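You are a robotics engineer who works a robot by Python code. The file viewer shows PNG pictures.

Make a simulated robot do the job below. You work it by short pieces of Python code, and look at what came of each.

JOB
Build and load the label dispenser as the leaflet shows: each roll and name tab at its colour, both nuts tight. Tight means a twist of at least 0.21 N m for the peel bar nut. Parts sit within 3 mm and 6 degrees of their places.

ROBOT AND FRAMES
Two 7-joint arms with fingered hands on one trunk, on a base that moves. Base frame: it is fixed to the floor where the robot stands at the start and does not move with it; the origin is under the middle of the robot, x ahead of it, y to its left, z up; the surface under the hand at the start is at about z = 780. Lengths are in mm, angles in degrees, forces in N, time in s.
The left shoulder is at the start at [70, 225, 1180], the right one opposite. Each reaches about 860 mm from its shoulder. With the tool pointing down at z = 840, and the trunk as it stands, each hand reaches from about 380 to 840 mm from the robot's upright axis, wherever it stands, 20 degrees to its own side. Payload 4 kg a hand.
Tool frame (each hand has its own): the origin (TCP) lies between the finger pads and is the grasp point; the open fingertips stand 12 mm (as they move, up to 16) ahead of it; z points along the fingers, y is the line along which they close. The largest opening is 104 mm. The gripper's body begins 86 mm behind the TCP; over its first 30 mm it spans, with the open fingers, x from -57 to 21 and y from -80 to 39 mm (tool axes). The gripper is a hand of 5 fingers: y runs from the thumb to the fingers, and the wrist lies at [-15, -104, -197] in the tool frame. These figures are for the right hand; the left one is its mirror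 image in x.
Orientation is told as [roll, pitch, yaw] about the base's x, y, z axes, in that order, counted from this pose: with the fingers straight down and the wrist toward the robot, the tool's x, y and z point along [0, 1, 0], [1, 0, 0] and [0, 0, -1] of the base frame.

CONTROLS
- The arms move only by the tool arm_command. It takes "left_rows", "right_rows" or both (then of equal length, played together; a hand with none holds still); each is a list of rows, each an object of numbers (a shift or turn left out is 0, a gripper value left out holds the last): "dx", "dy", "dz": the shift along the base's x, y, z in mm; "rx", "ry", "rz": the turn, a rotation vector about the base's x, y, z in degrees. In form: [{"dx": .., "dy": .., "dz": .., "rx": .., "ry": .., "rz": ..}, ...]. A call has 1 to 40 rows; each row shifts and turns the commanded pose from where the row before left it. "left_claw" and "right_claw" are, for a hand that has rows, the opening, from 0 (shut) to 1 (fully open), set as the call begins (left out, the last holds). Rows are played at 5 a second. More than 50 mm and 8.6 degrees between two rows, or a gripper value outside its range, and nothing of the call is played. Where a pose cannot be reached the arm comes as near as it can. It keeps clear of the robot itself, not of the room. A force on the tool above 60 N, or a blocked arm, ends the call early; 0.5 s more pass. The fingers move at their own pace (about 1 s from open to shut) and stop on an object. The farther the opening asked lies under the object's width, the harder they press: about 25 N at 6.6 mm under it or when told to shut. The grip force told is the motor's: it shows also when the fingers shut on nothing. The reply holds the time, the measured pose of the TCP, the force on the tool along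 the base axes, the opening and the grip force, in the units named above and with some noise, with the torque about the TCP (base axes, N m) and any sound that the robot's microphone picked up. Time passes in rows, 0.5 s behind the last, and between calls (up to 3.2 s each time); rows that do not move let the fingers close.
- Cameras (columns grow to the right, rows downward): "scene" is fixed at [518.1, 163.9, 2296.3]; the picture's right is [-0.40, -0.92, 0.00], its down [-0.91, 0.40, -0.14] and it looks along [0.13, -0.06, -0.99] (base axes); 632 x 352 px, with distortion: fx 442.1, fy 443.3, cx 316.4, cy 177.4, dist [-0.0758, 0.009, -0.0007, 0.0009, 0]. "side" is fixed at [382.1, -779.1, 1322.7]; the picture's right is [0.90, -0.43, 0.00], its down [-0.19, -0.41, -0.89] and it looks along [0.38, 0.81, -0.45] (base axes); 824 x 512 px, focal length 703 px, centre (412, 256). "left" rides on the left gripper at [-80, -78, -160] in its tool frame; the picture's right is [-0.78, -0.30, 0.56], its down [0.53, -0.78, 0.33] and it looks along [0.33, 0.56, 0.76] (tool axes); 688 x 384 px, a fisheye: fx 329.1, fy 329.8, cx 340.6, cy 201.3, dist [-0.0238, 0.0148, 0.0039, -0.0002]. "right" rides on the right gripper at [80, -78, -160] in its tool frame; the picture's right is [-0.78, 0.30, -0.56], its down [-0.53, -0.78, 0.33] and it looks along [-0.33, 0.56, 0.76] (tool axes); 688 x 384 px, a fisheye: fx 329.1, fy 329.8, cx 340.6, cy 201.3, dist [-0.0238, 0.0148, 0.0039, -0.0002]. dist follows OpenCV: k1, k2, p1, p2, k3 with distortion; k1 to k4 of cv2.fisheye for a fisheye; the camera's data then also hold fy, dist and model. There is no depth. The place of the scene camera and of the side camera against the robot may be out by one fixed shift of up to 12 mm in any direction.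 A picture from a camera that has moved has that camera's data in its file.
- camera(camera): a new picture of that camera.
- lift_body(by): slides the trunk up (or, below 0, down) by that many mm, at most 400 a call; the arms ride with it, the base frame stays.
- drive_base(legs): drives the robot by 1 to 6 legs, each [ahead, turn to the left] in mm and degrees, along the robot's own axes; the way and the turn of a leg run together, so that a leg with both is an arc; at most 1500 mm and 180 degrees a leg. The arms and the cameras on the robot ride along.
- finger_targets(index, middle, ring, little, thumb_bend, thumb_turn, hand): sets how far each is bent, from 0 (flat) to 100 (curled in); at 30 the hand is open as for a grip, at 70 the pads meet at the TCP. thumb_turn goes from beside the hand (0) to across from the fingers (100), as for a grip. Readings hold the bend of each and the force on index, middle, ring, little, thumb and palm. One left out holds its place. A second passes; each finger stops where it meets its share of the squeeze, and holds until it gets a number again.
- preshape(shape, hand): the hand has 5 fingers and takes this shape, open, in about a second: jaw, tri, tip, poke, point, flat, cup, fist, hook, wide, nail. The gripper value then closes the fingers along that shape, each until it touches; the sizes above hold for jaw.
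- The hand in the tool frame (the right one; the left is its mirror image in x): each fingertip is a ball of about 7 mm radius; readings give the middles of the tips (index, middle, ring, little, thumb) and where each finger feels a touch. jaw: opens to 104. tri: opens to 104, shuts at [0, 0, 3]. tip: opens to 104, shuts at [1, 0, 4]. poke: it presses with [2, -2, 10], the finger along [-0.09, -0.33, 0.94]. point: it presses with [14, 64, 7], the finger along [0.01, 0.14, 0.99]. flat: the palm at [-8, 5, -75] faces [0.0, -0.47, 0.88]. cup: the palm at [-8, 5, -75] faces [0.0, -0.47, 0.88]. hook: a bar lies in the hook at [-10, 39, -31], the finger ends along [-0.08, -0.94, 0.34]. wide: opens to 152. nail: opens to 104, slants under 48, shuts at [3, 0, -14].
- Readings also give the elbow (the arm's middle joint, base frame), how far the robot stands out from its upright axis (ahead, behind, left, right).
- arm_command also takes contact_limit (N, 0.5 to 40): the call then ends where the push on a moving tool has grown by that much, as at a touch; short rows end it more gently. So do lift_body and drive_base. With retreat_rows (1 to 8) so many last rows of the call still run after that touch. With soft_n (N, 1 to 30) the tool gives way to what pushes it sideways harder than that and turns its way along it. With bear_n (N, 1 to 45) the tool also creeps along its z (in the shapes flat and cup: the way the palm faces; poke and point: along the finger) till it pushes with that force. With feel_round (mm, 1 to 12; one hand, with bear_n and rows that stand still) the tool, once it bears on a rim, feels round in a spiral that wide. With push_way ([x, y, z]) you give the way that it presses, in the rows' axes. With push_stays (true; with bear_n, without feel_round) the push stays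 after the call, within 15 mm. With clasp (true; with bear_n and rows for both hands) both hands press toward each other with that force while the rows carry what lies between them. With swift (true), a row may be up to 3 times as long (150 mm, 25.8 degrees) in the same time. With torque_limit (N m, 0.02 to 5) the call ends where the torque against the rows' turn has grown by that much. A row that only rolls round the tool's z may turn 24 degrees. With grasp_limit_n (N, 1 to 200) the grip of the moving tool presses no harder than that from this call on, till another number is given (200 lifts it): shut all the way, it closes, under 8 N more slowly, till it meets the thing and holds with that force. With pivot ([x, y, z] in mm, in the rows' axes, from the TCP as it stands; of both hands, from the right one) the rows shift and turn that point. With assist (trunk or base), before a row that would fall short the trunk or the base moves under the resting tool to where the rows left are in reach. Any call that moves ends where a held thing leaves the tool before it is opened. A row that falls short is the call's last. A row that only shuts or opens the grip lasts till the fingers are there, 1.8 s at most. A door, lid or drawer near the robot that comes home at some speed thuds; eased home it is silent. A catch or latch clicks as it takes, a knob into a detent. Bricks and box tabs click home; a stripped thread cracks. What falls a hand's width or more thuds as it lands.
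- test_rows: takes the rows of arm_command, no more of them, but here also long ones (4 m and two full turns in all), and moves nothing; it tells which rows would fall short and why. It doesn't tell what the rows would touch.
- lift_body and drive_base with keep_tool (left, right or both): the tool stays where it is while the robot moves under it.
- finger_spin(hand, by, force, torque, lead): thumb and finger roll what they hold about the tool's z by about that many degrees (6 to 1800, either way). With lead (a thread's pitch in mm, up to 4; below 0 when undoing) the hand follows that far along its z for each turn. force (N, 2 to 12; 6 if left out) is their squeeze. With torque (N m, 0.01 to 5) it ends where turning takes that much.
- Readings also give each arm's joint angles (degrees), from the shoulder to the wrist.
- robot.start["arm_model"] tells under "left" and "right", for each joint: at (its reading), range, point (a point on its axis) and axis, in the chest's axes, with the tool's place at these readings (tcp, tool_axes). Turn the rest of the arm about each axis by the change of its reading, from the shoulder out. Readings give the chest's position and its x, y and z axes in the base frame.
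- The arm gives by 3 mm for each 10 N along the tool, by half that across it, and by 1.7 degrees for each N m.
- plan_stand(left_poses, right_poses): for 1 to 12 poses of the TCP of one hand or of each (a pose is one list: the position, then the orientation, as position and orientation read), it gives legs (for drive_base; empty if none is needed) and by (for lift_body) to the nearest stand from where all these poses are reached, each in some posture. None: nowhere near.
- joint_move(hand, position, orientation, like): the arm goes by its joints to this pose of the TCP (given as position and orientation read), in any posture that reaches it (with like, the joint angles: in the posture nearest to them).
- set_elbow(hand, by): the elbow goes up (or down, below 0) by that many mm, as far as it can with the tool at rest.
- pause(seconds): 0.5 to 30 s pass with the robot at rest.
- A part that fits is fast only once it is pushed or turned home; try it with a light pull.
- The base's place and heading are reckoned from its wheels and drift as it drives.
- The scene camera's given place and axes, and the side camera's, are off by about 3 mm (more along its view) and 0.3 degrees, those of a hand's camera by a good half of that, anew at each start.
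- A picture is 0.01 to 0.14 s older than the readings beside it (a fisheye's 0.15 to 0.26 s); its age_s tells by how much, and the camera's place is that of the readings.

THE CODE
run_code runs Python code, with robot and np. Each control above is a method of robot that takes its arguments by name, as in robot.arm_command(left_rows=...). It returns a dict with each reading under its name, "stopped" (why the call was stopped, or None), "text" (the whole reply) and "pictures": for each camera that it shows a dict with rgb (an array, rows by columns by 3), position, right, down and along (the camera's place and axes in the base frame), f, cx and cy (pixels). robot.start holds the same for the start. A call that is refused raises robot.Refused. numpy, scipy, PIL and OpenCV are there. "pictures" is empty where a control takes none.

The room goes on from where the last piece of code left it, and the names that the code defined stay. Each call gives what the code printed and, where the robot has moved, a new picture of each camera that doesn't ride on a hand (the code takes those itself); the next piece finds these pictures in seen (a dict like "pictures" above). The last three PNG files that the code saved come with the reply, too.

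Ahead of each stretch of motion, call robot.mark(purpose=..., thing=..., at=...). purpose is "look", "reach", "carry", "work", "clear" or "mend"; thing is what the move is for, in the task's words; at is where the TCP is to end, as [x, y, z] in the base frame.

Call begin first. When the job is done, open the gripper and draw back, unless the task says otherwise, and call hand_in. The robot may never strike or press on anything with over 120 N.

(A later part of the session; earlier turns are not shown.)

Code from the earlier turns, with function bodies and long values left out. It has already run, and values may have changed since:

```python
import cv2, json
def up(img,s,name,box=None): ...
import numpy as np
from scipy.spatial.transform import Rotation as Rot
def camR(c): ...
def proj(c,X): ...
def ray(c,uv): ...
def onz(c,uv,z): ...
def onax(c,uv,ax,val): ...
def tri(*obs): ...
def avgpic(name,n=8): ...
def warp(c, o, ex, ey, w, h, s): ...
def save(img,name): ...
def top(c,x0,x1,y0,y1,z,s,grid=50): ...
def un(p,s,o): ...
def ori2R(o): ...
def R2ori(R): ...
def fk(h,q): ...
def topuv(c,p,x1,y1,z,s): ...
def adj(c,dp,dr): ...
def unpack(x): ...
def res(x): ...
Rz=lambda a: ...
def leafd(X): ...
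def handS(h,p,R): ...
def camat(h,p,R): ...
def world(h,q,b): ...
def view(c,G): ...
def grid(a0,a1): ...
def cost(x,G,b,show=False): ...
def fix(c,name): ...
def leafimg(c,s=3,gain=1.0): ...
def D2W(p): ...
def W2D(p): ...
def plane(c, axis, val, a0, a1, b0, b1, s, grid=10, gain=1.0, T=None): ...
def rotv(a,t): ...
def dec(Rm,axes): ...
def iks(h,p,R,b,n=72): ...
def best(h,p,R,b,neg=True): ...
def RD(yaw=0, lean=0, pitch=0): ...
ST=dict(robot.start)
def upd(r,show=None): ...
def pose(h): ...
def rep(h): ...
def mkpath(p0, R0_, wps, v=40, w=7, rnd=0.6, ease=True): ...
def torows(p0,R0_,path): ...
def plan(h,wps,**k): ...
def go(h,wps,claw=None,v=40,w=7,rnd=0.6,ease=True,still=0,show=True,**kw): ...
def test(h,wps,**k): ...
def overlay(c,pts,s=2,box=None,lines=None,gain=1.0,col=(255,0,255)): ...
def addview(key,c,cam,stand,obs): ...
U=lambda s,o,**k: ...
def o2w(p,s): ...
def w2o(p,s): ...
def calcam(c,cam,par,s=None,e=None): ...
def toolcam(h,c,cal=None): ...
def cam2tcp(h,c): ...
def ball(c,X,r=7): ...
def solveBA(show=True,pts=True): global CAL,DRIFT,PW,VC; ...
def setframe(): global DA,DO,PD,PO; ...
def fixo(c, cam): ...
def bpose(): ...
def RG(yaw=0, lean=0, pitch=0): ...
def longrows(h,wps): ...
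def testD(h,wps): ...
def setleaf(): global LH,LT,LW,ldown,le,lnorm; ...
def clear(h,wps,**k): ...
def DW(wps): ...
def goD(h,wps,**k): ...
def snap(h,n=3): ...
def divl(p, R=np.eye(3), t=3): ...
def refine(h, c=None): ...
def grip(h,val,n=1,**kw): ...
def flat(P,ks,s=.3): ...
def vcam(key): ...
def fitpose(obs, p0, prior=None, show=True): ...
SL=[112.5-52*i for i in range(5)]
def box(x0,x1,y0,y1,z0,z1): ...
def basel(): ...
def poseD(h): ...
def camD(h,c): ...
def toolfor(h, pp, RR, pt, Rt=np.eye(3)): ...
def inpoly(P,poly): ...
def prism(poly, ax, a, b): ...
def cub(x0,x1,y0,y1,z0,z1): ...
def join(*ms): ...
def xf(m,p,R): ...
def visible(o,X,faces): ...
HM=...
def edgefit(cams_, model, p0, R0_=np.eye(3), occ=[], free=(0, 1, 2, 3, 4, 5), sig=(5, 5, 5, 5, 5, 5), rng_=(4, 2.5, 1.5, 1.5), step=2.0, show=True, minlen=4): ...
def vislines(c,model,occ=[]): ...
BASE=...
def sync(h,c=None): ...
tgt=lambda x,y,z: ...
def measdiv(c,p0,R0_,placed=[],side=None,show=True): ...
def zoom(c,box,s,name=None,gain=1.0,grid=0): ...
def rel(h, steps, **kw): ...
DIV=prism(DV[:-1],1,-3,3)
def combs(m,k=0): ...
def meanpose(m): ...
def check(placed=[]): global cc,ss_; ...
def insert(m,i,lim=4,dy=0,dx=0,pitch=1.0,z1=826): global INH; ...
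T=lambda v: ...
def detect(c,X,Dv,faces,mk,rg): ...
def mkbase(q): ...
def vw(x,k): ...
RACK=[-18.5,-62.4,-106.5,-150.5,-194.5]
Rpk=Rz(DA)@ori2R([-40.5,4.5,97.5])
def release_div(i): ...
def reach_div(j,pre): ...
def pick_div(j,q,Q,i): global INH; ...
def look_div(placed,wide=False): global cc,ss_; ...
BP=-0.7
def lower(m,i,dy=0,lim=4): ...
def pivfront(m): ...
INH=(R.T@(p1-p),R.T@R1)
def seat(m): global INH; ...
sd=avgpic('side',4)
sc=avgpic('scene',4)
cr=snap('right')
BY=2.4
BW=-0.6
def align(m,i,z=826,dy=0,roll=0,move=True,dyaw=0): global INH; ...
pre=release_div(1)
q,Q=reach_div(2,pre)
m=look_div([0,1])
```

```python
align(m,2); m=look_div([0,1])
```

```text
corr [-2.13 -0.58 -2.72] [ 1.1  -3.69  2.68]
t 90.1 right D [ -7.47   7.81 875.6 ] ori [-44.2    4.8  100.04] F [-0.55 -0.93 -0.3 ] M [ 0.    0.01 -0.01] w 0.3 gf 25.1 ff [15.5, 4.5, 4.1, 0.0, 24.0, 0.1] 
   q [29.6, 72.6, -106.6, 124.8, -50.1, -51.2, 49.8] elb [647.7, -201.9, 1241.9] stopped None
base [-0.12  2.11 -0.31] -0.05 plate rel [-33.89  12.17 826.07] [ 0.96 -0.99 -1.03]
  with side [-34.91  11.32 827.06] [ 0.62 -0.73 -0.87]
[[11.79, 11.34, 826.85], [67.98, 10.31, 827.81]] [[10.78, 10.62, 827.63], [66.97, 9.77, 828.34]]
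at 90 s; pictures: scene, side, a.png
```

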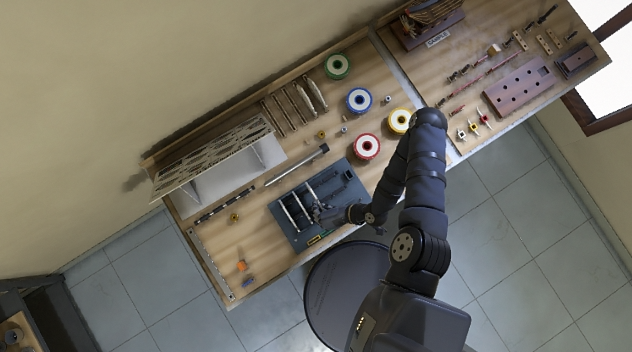

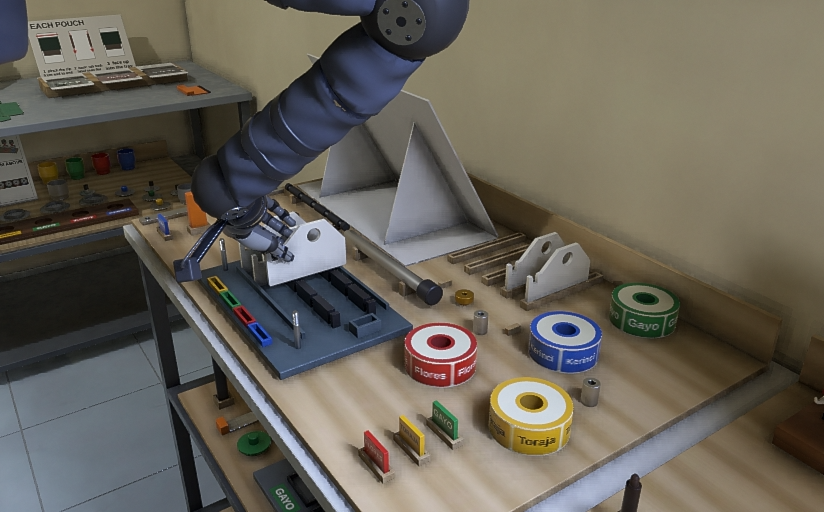

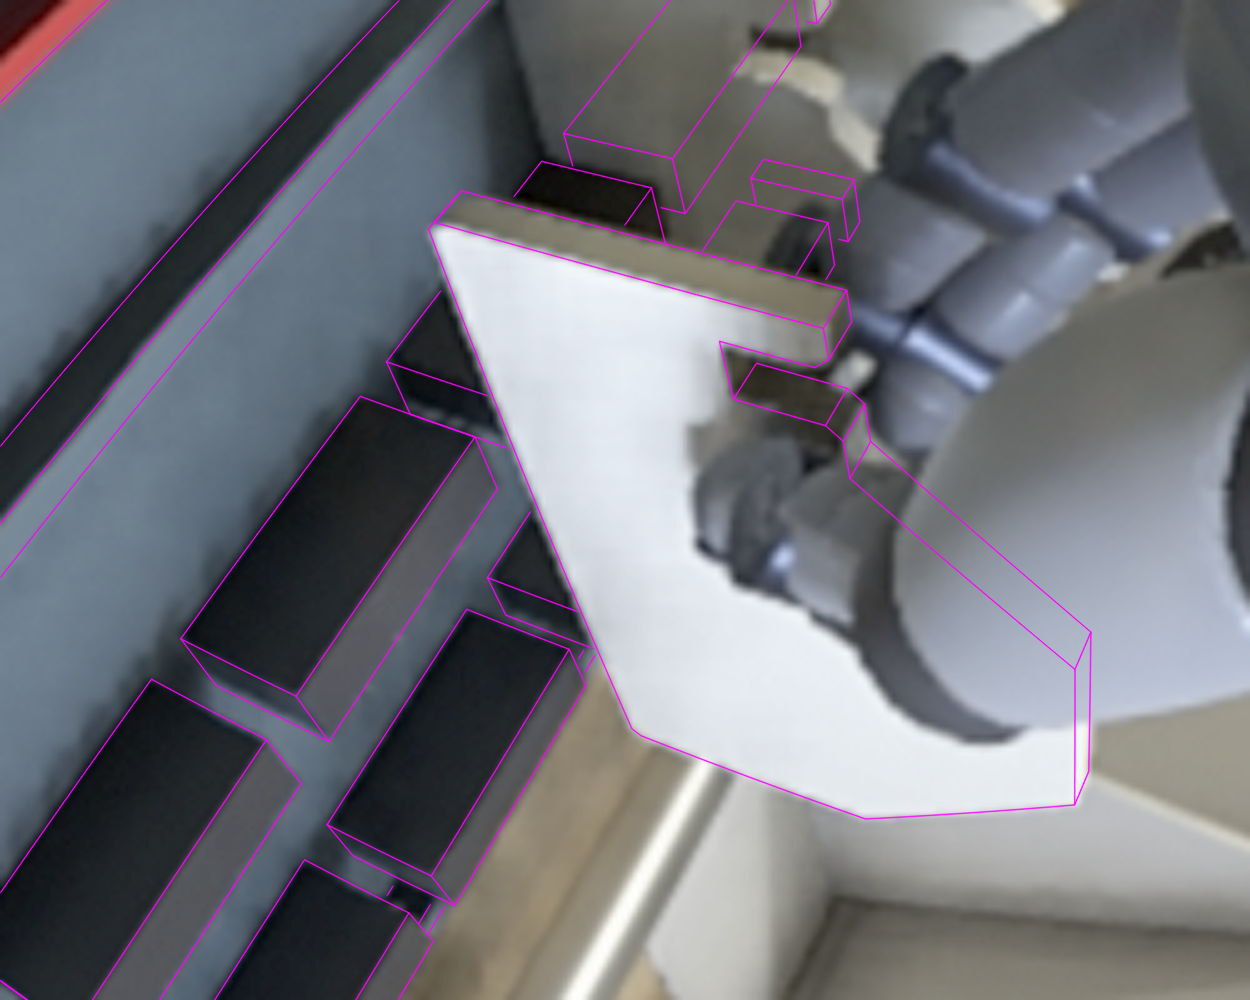

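```python
lower(m,2,lim=3); m=look_div([0,1])
```

```text
corr [-0.45 -0.04 -1.29] [-0.81  0.04  0.35]
t 92.3 right D [ -9.21   7.67 871.2 ] ori [-44.1    5.2  100.24] F [-0.27  0.24  0.  ] M [0.06 0.03 0.04] w 0.2 gf 25.0 ff [16.4, 3.9, 4.9, 0.0, 25.0, 0.0] 
   q [29.3, 72.0, -106.4, 124.1, -49.9, -51.1, 49.5] elb [649.3, -200.8, 1240.0] stopped stopped in row 8 (right hand): the force on the tool changed by as much as was asked; the commanded pose now lies on the row's line, as far along as the tool got
meanF [-0.22 -0.32  0.51] [-0.01  0.   -0.01]
base [ 1.15  0.46 -0.01] 0.14 plate rel [-33.07   9.17 821.38] [ 0.5  -2.29  3.12]
  with side [-34.31   8.21 822.68] [ 0.12 -1.86  3.29]
[[12.52, 11.65, 823.22], [68.6, 14.7, 825.48]] [[11.29, 10.84, 824.16], [67.37, 14.06, 825.99]]
at 93 s; pictures: scene, side, a.png
```

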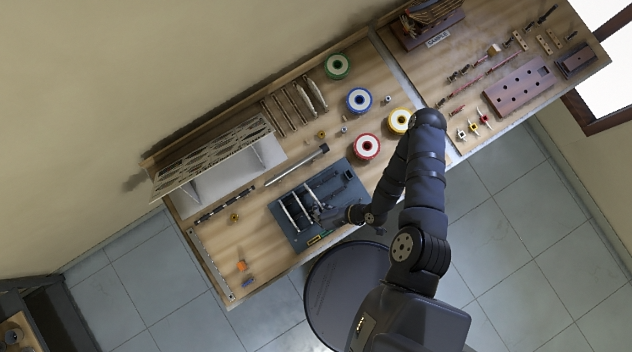

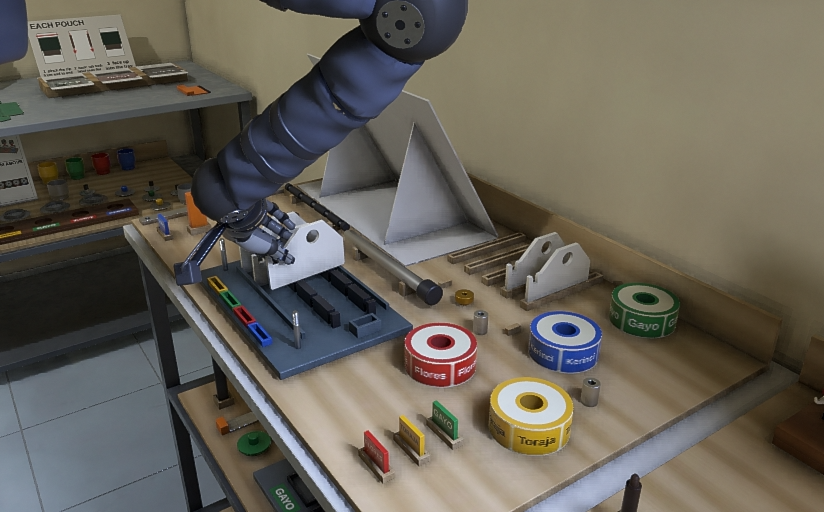

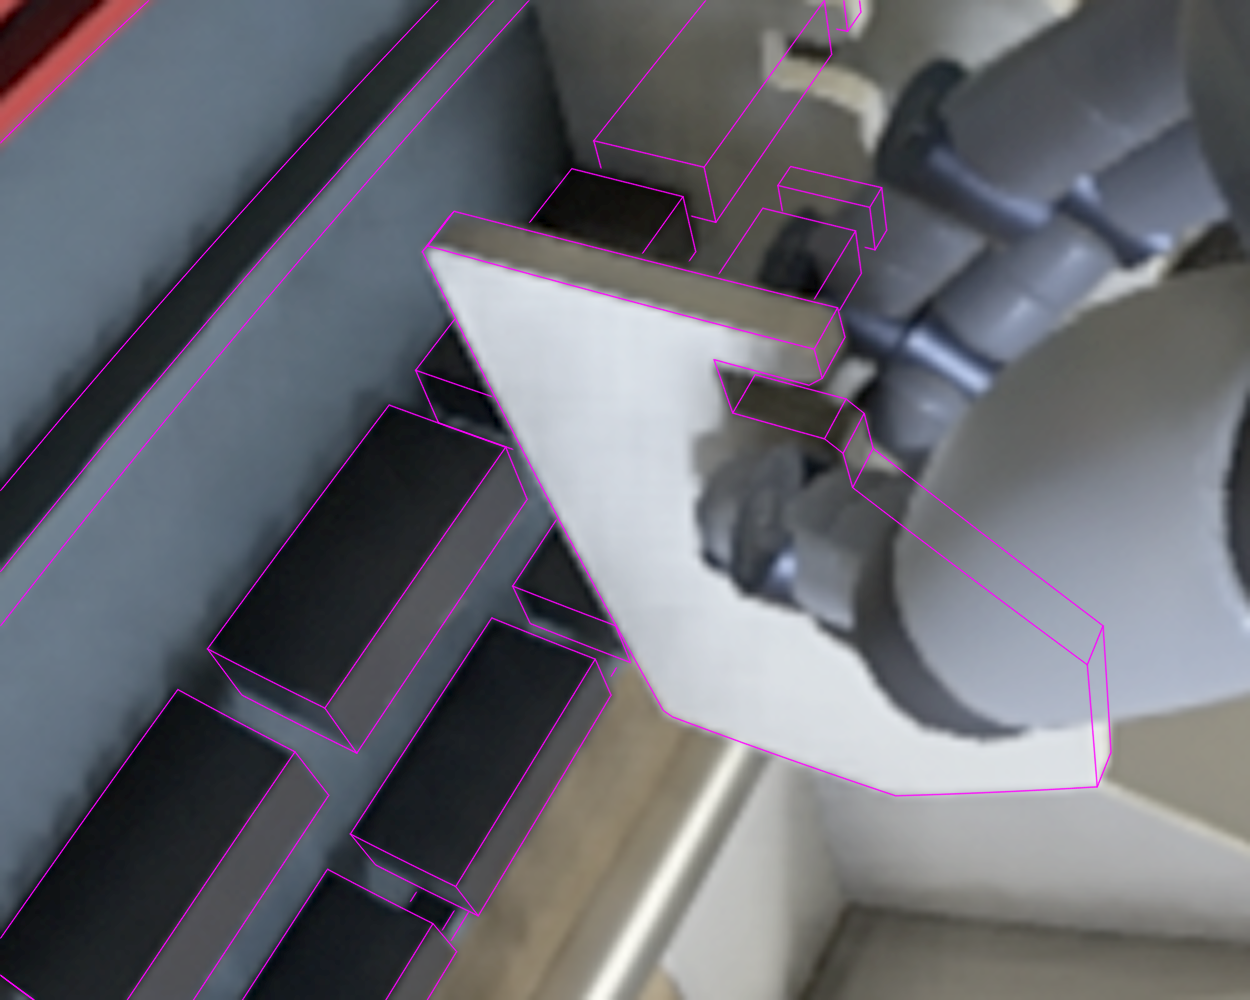

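```python
c=snap('right',10);f=fixo(c,'right');pb,Rb=m[1]
T=lambda v:D2W(Rb@np.array(v,float)+pb)
a=plane(f,'z',824,-5,80,-12,28,12,grid=5,gain=2.0,T=T)
b=zoom(f,(245,235,315,315),12,gain=2.0)
H=max(a.shape[0],b.shape[0]);pad=lambda im:np.vstack([im,np.zeros((H-im.shape[0],im.shape[1],3),np.uint8)])
save(np.hstack([pad(a),pad(b)]),'a.png');print(W2D(f['position']))
```

```text
[-163.23  -92.73  937.64]
at 93 s; pictures: a.png
```

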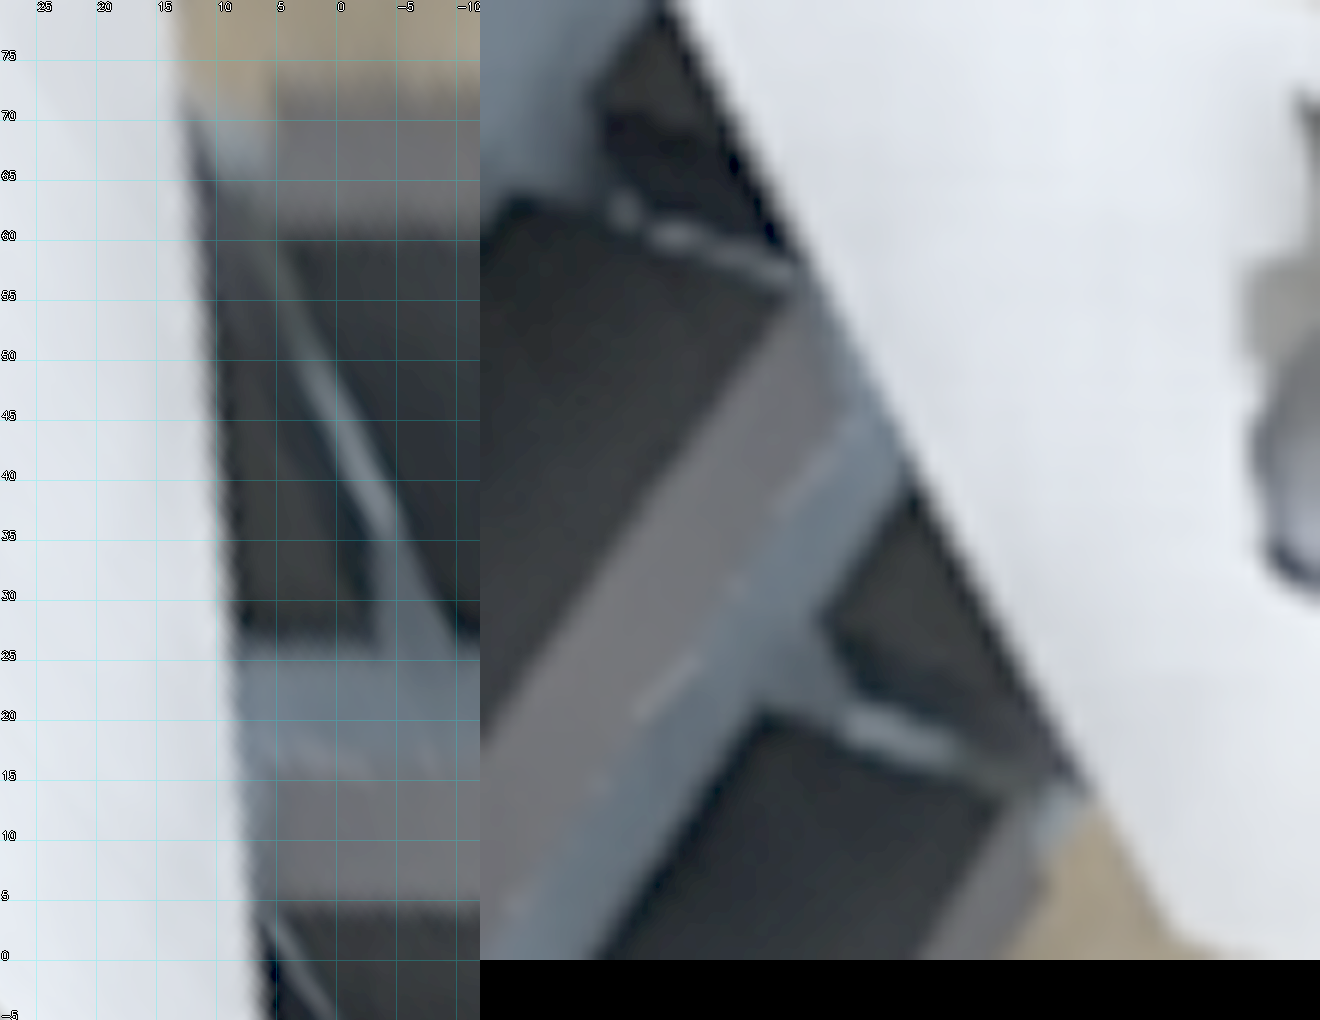

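```python
robot.mark(purpose='carry',thing='divider 3',at=D2W([-8,7,850]).round().tolist())
r=rel('right',[(0,-0.25,0,0,0,-0.5)]*7+[(0,0,0,0,0,-0.25)]*2+[(0,0,0)],bear_n=1.5,push_way=[0,0,-1],pivot=pivfront(m))
print(r['text'][:300]); m=look_div([0,1])
```

```text
t 95.3 right D [ -9.05   8.66 867.8 ] ori [-43.8    5.1   96.54] F [-0.11  0.62  0.3 ] M [ 0.01 -0.02 -0.06] w 0.2 gf 25.3 ff [18.3, 3.4, 5.1, 0.0, 26.3, 0.1] 
   q [28.3, 70.3, -105.8, 124.0, -47.7, -55.1, 49.8] elb [647.2, -198.0, 1231.0] stopped None
time_s: 95.3
left_position: [324.8, 661.8, 1258.9]
left_orientation: [-0.1, 0.1, 46.6]
left_ft_force: [0.1, 0.5, 0.1]
left_moment: [0.0, -0.02, 0.01]
left_grip_width: 103.7
left_grip_force: 0.1
left_shape: jaw
left_bend: [30.0, 30.0, 30.0, 30.0, 30.0, 97.0]
left_finger forces: [0.0, 0.0, 0.0, 0.0, 0
base [1.71 0.3  0.94] -0.11 plate rel [-33.64   9.73 818.05] [ 0.95 -2.05  0.39]
  with side [-35.6    8.27 820.02] [ 0.31 -1.61  0.65]
[[12.03, 10.03, 819.69], [68.19, 10.4, 821.71]] [[10.08, 8.78, 821.31], [66.25, 9.42, 822.89]]
at 95 s; pictures: scene, side, a.png
```

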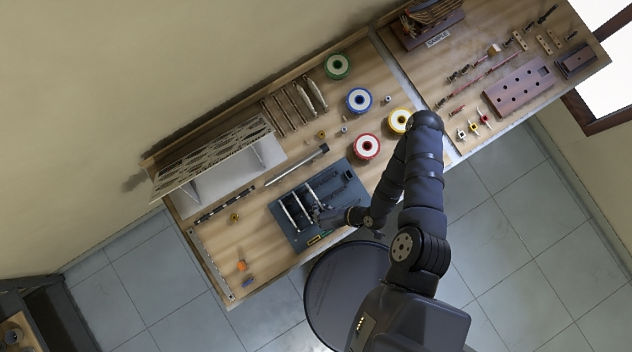

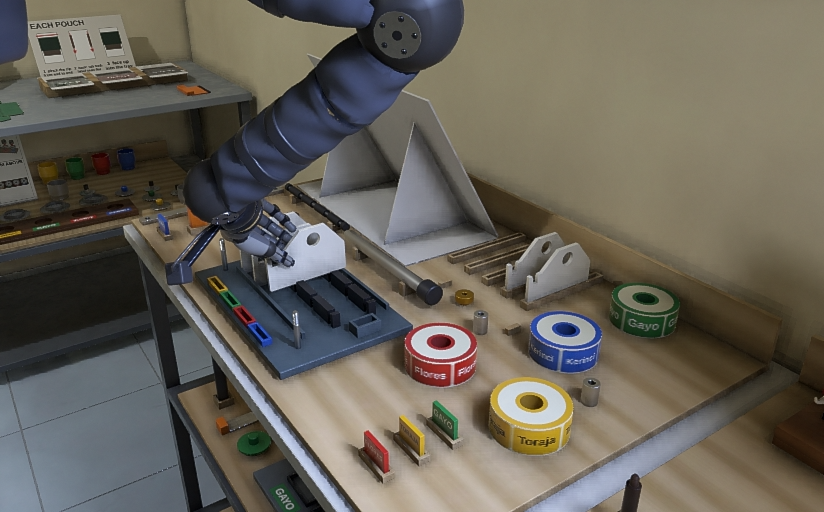

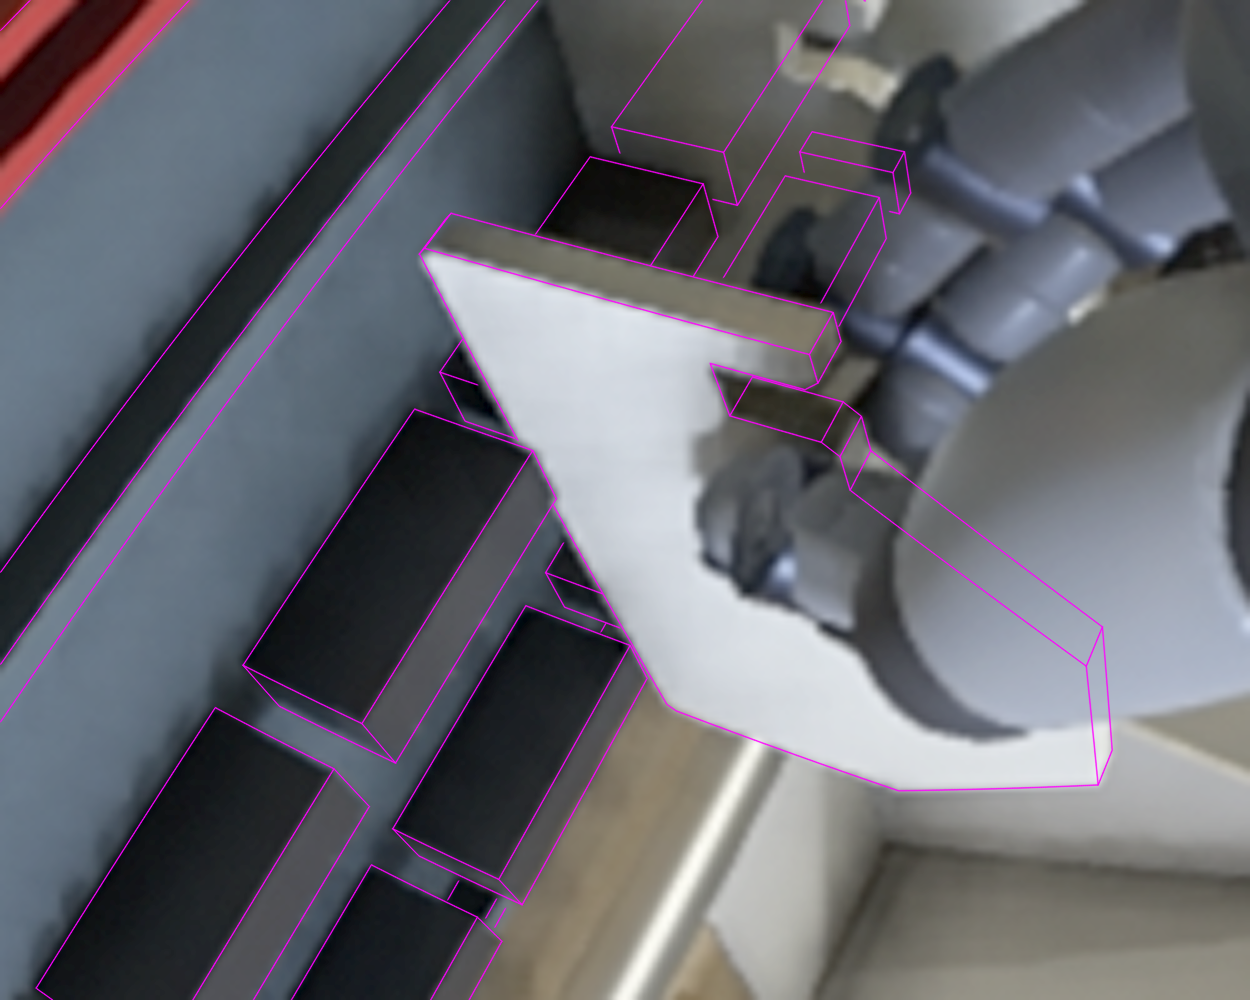

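```python
seat(m); m=look_div([0,1])
```

```text
t 97.9 right D [ -8.59   9.7  848.7 ] ori [-42.9    6.    95.64] F [-1.71  0.06  1.4 ] M [ 0.01 -0.   -0.06] w 0.2 gf 24.7 ff [16.7, 2.7, 4.5, 0.0, 24.0, 0.0] 
   q [27.5, 67.7, -105.1, 120.8, -45.9, -54.9, 50.2] elb [647.7, -188.6, 1219.3] stopped stopped in row 10 (right hand): the force on the tool changed by as much as was asked; the commanded pose now lies on the row's line, as far along as the tool got
meanF [-1.86 -0.17  0.09]
base [0.78 0.87 0.28] 0.01 plate rel [-32.5   10.48 799.69] [-0.04 -1.03  0.02]
  with side [-34.89   8.82 802.48] [-1.   -0.02  0.25]
[[13.2, 10.5, 800.51], [69.39, 10.52, 801.52]] [[10.81, 9.02, 802.49], [67.01, 9.26, 802.51]]
at 98 s; pictures: scene, side, a.png
```

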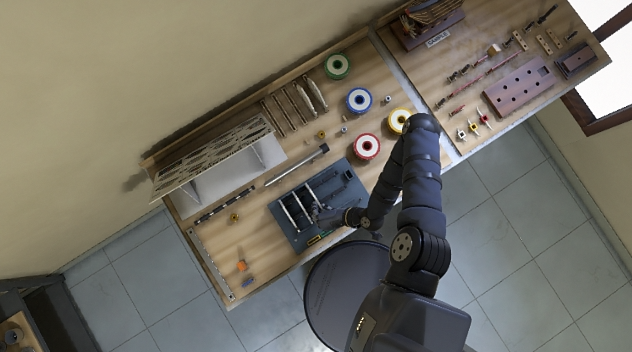

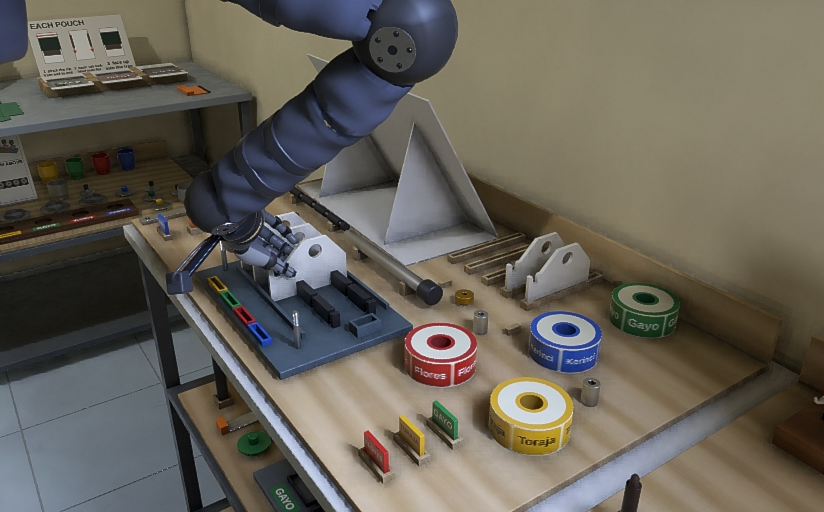

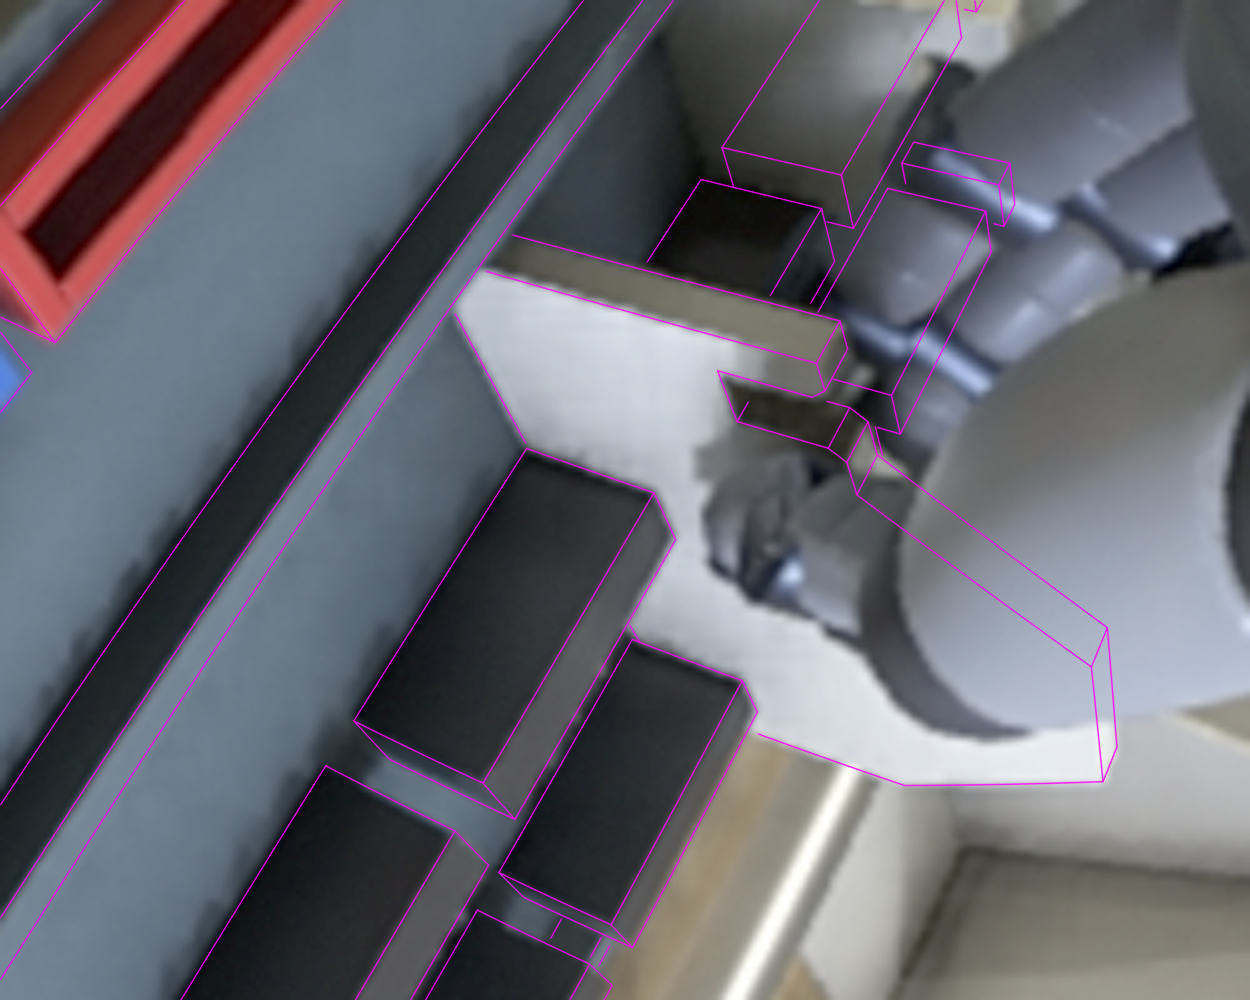

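```python
BY=0.7;BW=0.0;BP=-0.6
def meanpose(m,w=0.8):
    return m[0][0]*(1-w)+m[2][0]*w,Rot.from_matrix([m[0][1],m[2][1]]).mean([1-w,w]).as_matrix()
pre=release_div(2); q,Q=reach_div(3,pre)
```

```text
t 99.8 right D [ -8.38   9.77 848.6 ] ori [-43.     6.    95.64] F [0.34 0.25 0.  ] M [-0.02 -0.04  0.03] w 17.9 gf 0.1 ff [0.0, 0.0, 0.0, 0.1, 0.1, 0.0] 
   q [27.5, 67.7, -105.1, 120.8, -46.0, -55.0, 50.2] elb [647.7, -188.6, 1219.3] stopped None
  tips [[6.5, 15.2, 4.1], [-10.5, 14.8, 4.4], [-27.3, 14.9, 0.3], [-43.6, 18.1, -11.9], [-0.3, -17.0, 2.4]]
every row is in reach
right fingertips at the last pose, as now bent (base frame): [[879.0, 1.0, 877.0], [891.0, 6.0, 888.0], [900.0, 11.0, 901.0], [903.0, 15.0, 921.0], [891.0, -28.0, 885.0]]
t 102.6 right D [ 260.18 -150.91  883.8 ] ori [-40.4    4.2   97.24] F [-0.04  0.41 -0.1 ] M [ 0.05  0.01 -0.03] w 18.0 gf 0.0 ff [0.0, 0.0, 0.0, 0.1, 0.1, 0.0] 
   q [39.0, 84.1, -94.7, 79.8, -140.3, -21.7, 160.4] elb [647.3, -229.8, 1306.5] stopped None
fit [ 273.72 -144.46  789.5 ] rot [ 1.04  1.95 -1.07] d [ 1.72  6.04 -0.    1.04  1.95 -1.07] n [147] mad 0.33
at 103 s; pictures: scene, side, a.png
```

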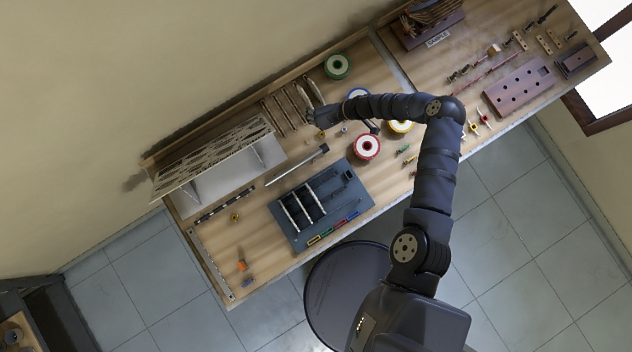

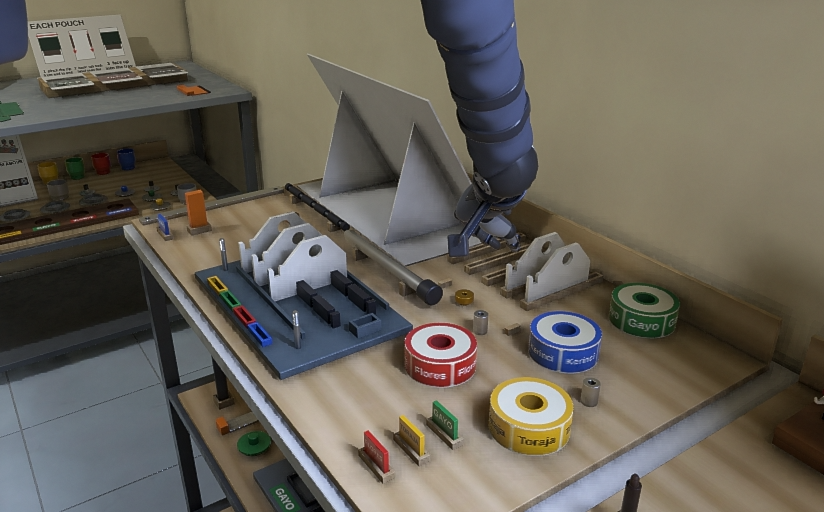

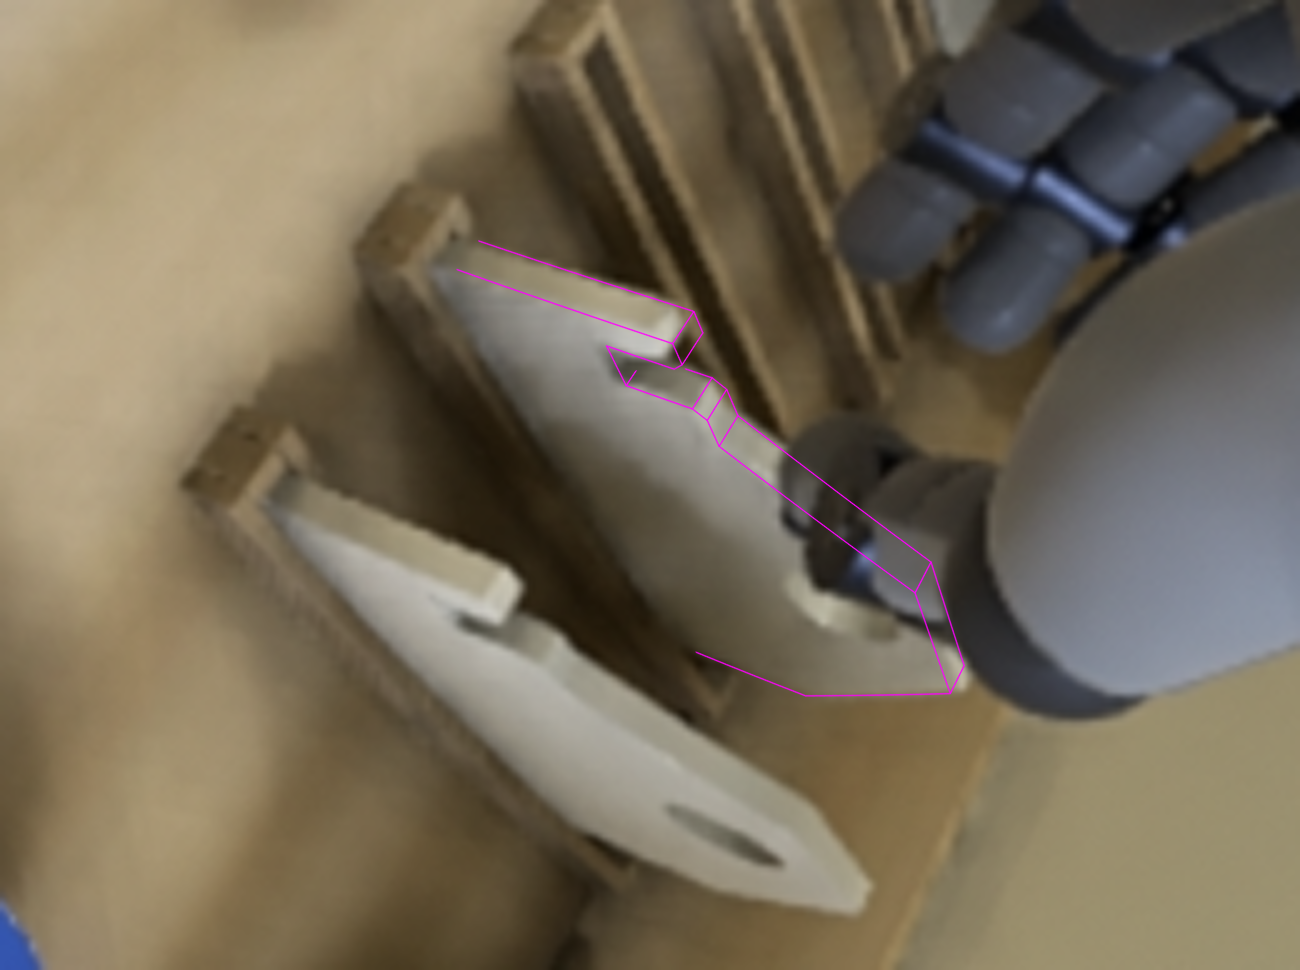

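```python
def fit_rack(j,c):
    f=fixo(c,'right')
    others=sum([xf(DIV,np.array([270,RACK[k],789.5]),np.eye(3))[0] for k in range(j+1,5)],[])
    racks=sum([cub(266,424,RACK[k]-8,RACK[k]+8,789,803)[0] for k in range(5)],[])
    res=[]
    for x0,y0 in [(269.5,0),(267.5,0),(269,-2),(267,-2)]:
        q,Q=edgefit([(f,HM['closed'],1)],DIV,[x0,RACK[j]+y0,789.3],occ=others+racks,free=(0,1,3),sig=(1.5,1.5,1,1,.2,.5));res.append((q,Q))
    return f,res,others+racks
f,res,oc=fit_rack(3,sync('right',snap('right',5)))
q,Q=res[1];save(overlay(f,None,5,(150,190,410,384),vislines(f,xf(DIV,q,Q),oc)),'a.png')
```

```text
fit [ 270.37 -146.83  789.3 ] rot [1.41 0.   0.  ] d [0.87 3.67 0.   1.41 0.   0.  ] n [168] mad 0.49
fit [ 270.43 -146.77  789.3 ] rot [1.45 0.   0.  ] d [2.93 3.73 0.   1.45 0.   0.  ] n [167] mad 0.50
fit [ 270.42 -146.84  789.3 ] rot [1.36 0.   0.  ] d [1.42 5.66 0.   1.36 0.   0.  ] n [167] mad 0.49
fit [ 270.45 -146.77  789.3 ] rot [1.43 0.   0.  ] d [3.45 5.73 0.   1.43 0.   0.  ] n [166] mad 0.48
at 103 s; pictures: a.png
```

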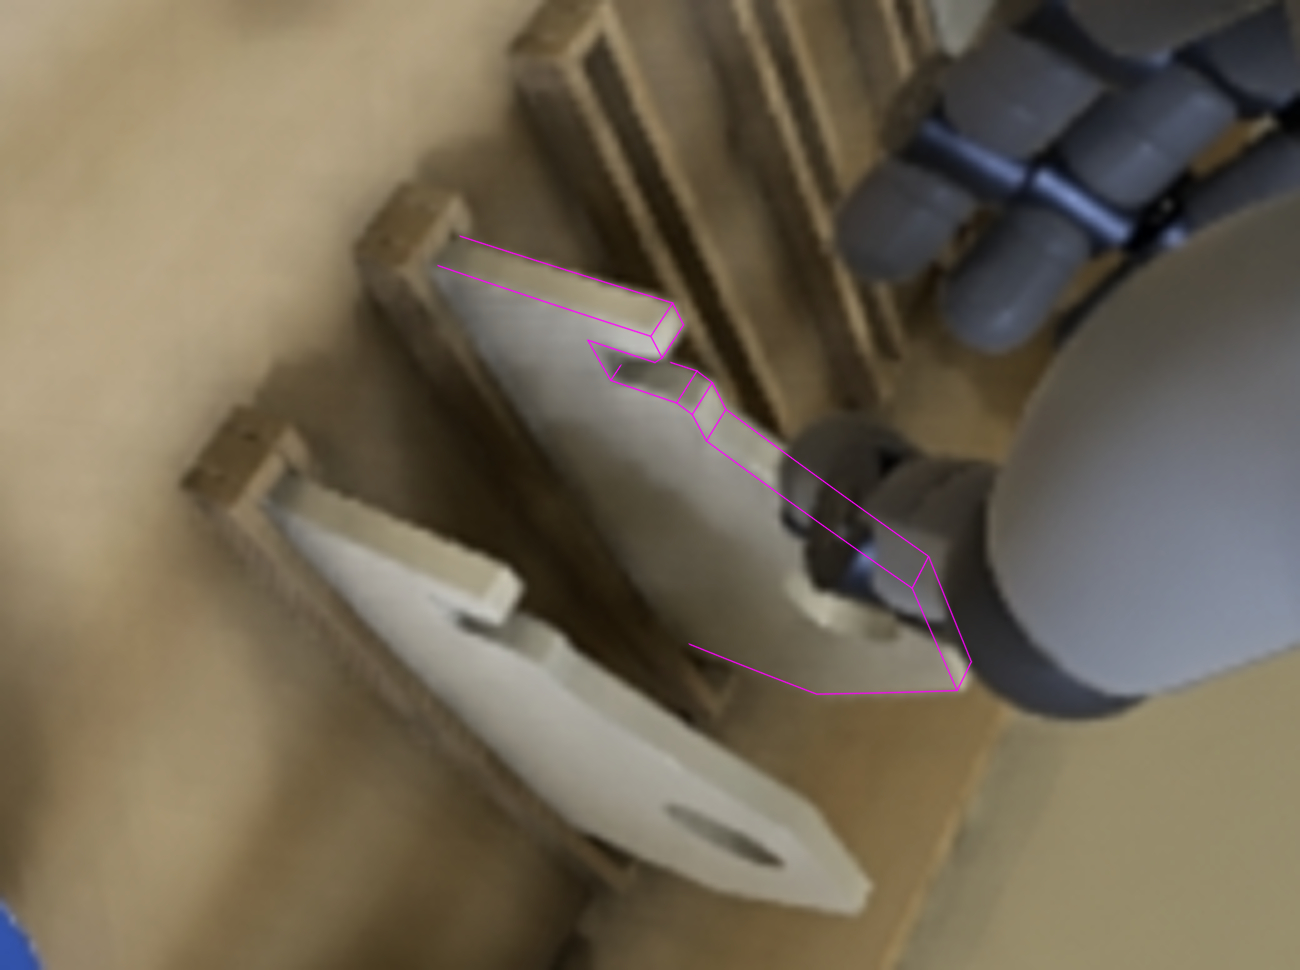

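```python
q=q+[0,-0.5,0]
def pick_div(j,q,Q,i):
    global INH
    g=q+Q@[28,-0.3,47]
    goD('right',[(g,Rpk)],v=18,rnd=0.5,show=False);r=grip('right',0.0)
    sync('right');p,R=poseD('right');INH=(R.T@(q-p),R.T@Q)
    tp=np.array([-36.4,SL[i]+0.7,834])+(p-q)
    robot.mark(purpose='carry',thing='divider %d'%(j+1),at=D2W(tp-[0,0,30]).round().tolist())
    wp=[(p+[0,0,18],None,14),(p+[-35,0,55],None,35),([110,(p[1]+tp[1])/2-10,897],None),(tp+[4,-3,8],None),(tp,None,10)]
    goD('right',wp,rnd=0.4,still=2);print(ST['right_touch'])
pick_div(3,q,Q,3); m=look_div([0,1,2])
```

```text
t 105.4 right D [ 303.44 -149.35  836.  ] ori [-40.3    4.3   97.94] F [ 0.46 -0.27 -0.2 ] M [-0.05  0.03  0.05] w 1.4 gf 25.2 ff [12.3, 6.0, 3.3, 0.1, 21.9, 0.0] 
   q [48.7, 70.9, -111.1, 58.8, -138.4, -31.3, 165.6] elb [670.9, -170.8, 1258.9] stopped None
  tips [[5.7, 8.0, 3.6], [-10.6, 6.1, 2.6], [-27.2, 2.9, 0.0], [-43.1, 3.8, -11.7], [0.9, -8.8, 2.7]]
t 108.3 right D [ -2.31 -44.82 880.3 ] ori [-40.3    4.5   97.74] F [ 0.21  0.68 -0.3 ] M [0.   0.03 0.  ] w 0.7 gf 25.0 ff [15.2, 5.0, 3.0, 0.1, 23.1, 0.1] 
   q [40.4, 80.4, -120.7, 125.3, -56.4, -47.6, 61.8] elb [648.2, -222.0, 1285.7] stopped None
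[[8.0, 4.0, 3.9], [-9.1, -0.1, 3.7], [-25.7, -3.2, -0.9], None, [1.7, -2.3, 3.4]]
base [ 1.12  0.74 -2.  ] -0.07 plate rel [-29.7  -38.08 832.62] [ 2.25  0.35 -4.6 ]
  with side [-37.08 -43.84 834.  ] [ 2.26  0.16 -3.05]
[[15.85, -41.74, 832.27], [71.87, -46.24, 831.83]] [[8.55, -46.27, 833.83], [64.67, -49.26, 833.62]]
at 108 s; pictures: scene, side, a.png
```

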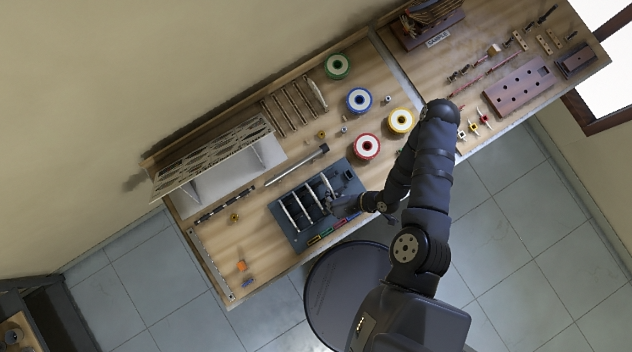

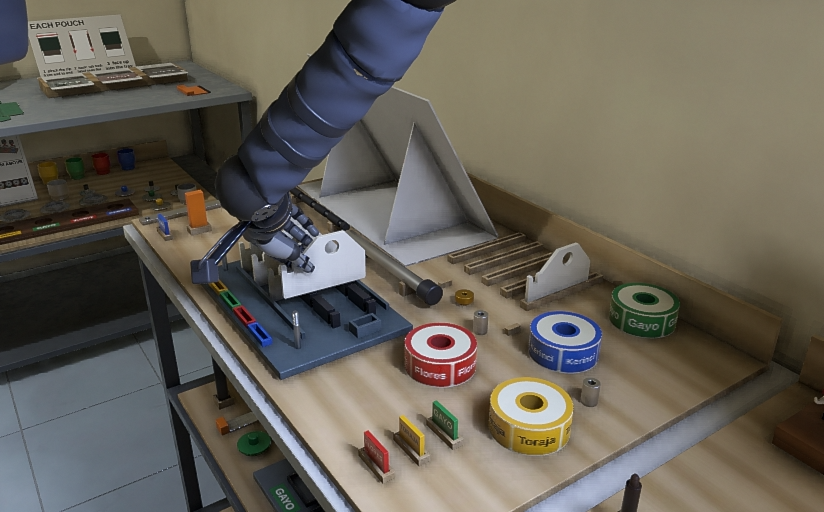

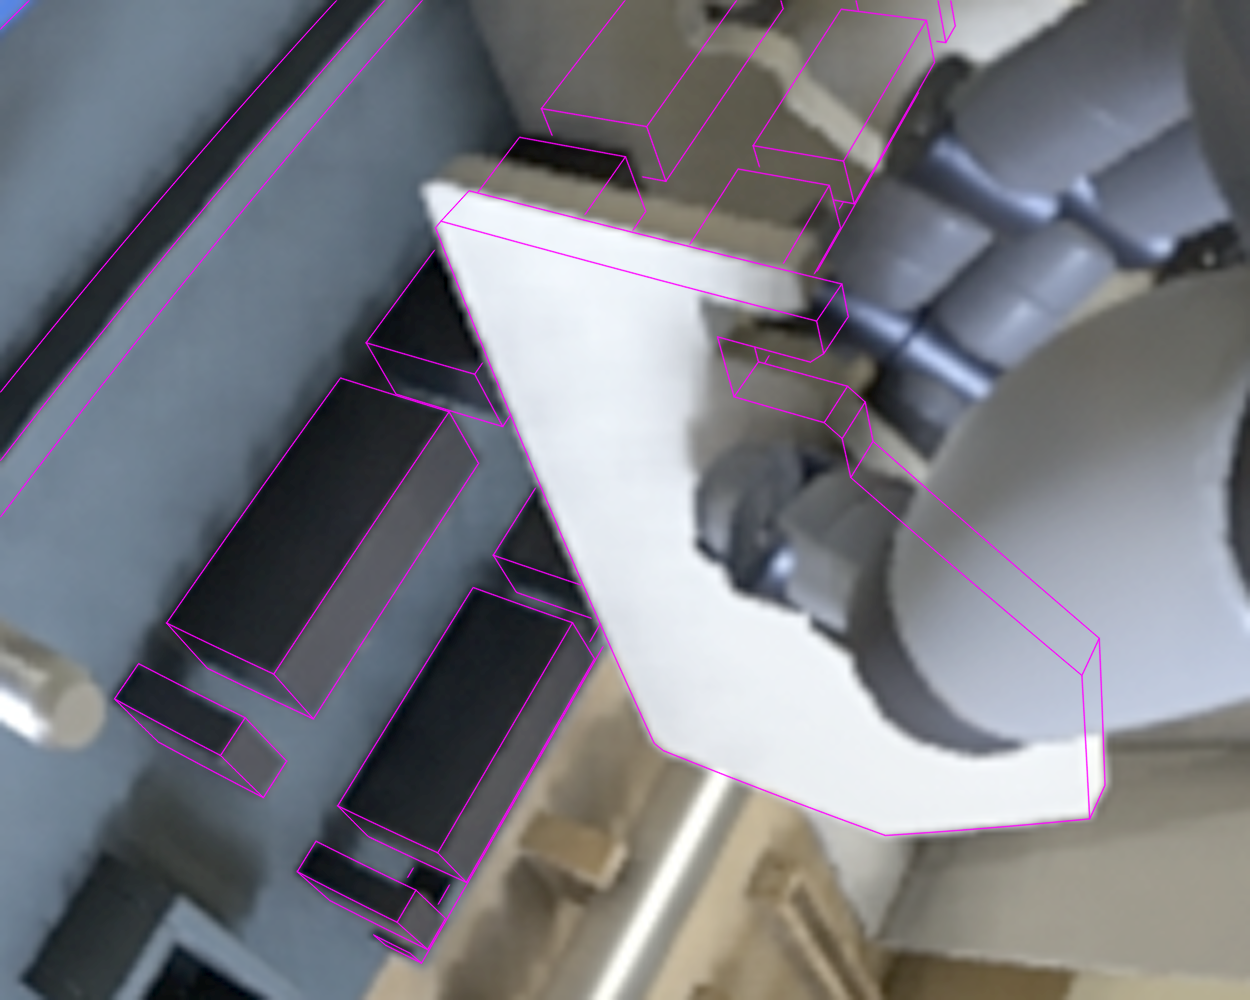

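```python
def fitscore(f,mk,model,p,R,occ=[]):
    # mean edge strength along the visible model lines
    im=np.sqrt(f['rgb'].astype(np.float32)/255);tot=0
    for L in vislines(f,xf(model,p,R),occ):
        u=proj(f,L);t=u[1]-u[0];l=np.linalg.norm(t)
        if l<1e-3: continue
        c=u.mean(0)
        if mk is not None and inpoly(c[None],mk)[0]: continue
        n=np.array([-t[1],t[0]])/l;q=np.array([c+n*.7,c-n*.7],np.float32)
        v=cv2.remap(im,q[None,:,0],q[None,:,1],cv2.INTER_LINEAR)[0];tot+=min(np.linalg.norm(v[0]-v[1]),.2)*l
    return tot
def look_div(placed,multi=False):
    global cc,ss_
    cc=sync('right',snap('right'));ss_=avgpic('side',4);p2,R2=poseD('right');p1,R1=p2+R2@INH[0],R2@INH[1]
    f=fixo(cc,'right');cand=[]
    for dx in ([-6,-3,0,3] if multi else [0]):
        for yw in ([0,-4] if multi else [0]):
            a=edgefit([(f,HM['closed'],1)],DIV,p1+[dx,0,0],Rz(yw)@R1,rng_=(8,6,4,2.5,1.5),show=False);cand.append((fitscore(f,HM['closed'],DIV,*a),a))
    p1,R1=max(cand,key=lambda a:a[0])[1]
    if multi: print([round(float(a[0]),1) for a in cand])
    m=measdiv(cc,p1,R1,placed,side=ss_);print(combs(m).round(2).tolist(),combs(m,2).round(2).tolist())
    save(overlay(f,None,5,(170,170,420,370),vislines(f,join(xf(DIV,*m[2]),xf(BASE,*m[1]))),1.5),'a.png');return m
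m=look_div([0,1,2],True)
```

```text
[58.8, 82.3, 58.4, 82.3, 62.2, 62.2, 62.1, 62.3]
base [ 1.11  0.72 -1.98] -0.07 plate rel [-34.71 -36.3  831.21] [ 3.79 -1.6  -6.13]
  with side [-34.42 -36.05 830.79] [ 3.85 -1.67 -6.2 ]
[[10.71, -41.22, 832.32], [66.57, -47.27, 833.69]] [[10.99, -41.02, 831.95], [66.84, -47.14, 833.38]]
at 108 s; pictures: a.png
```

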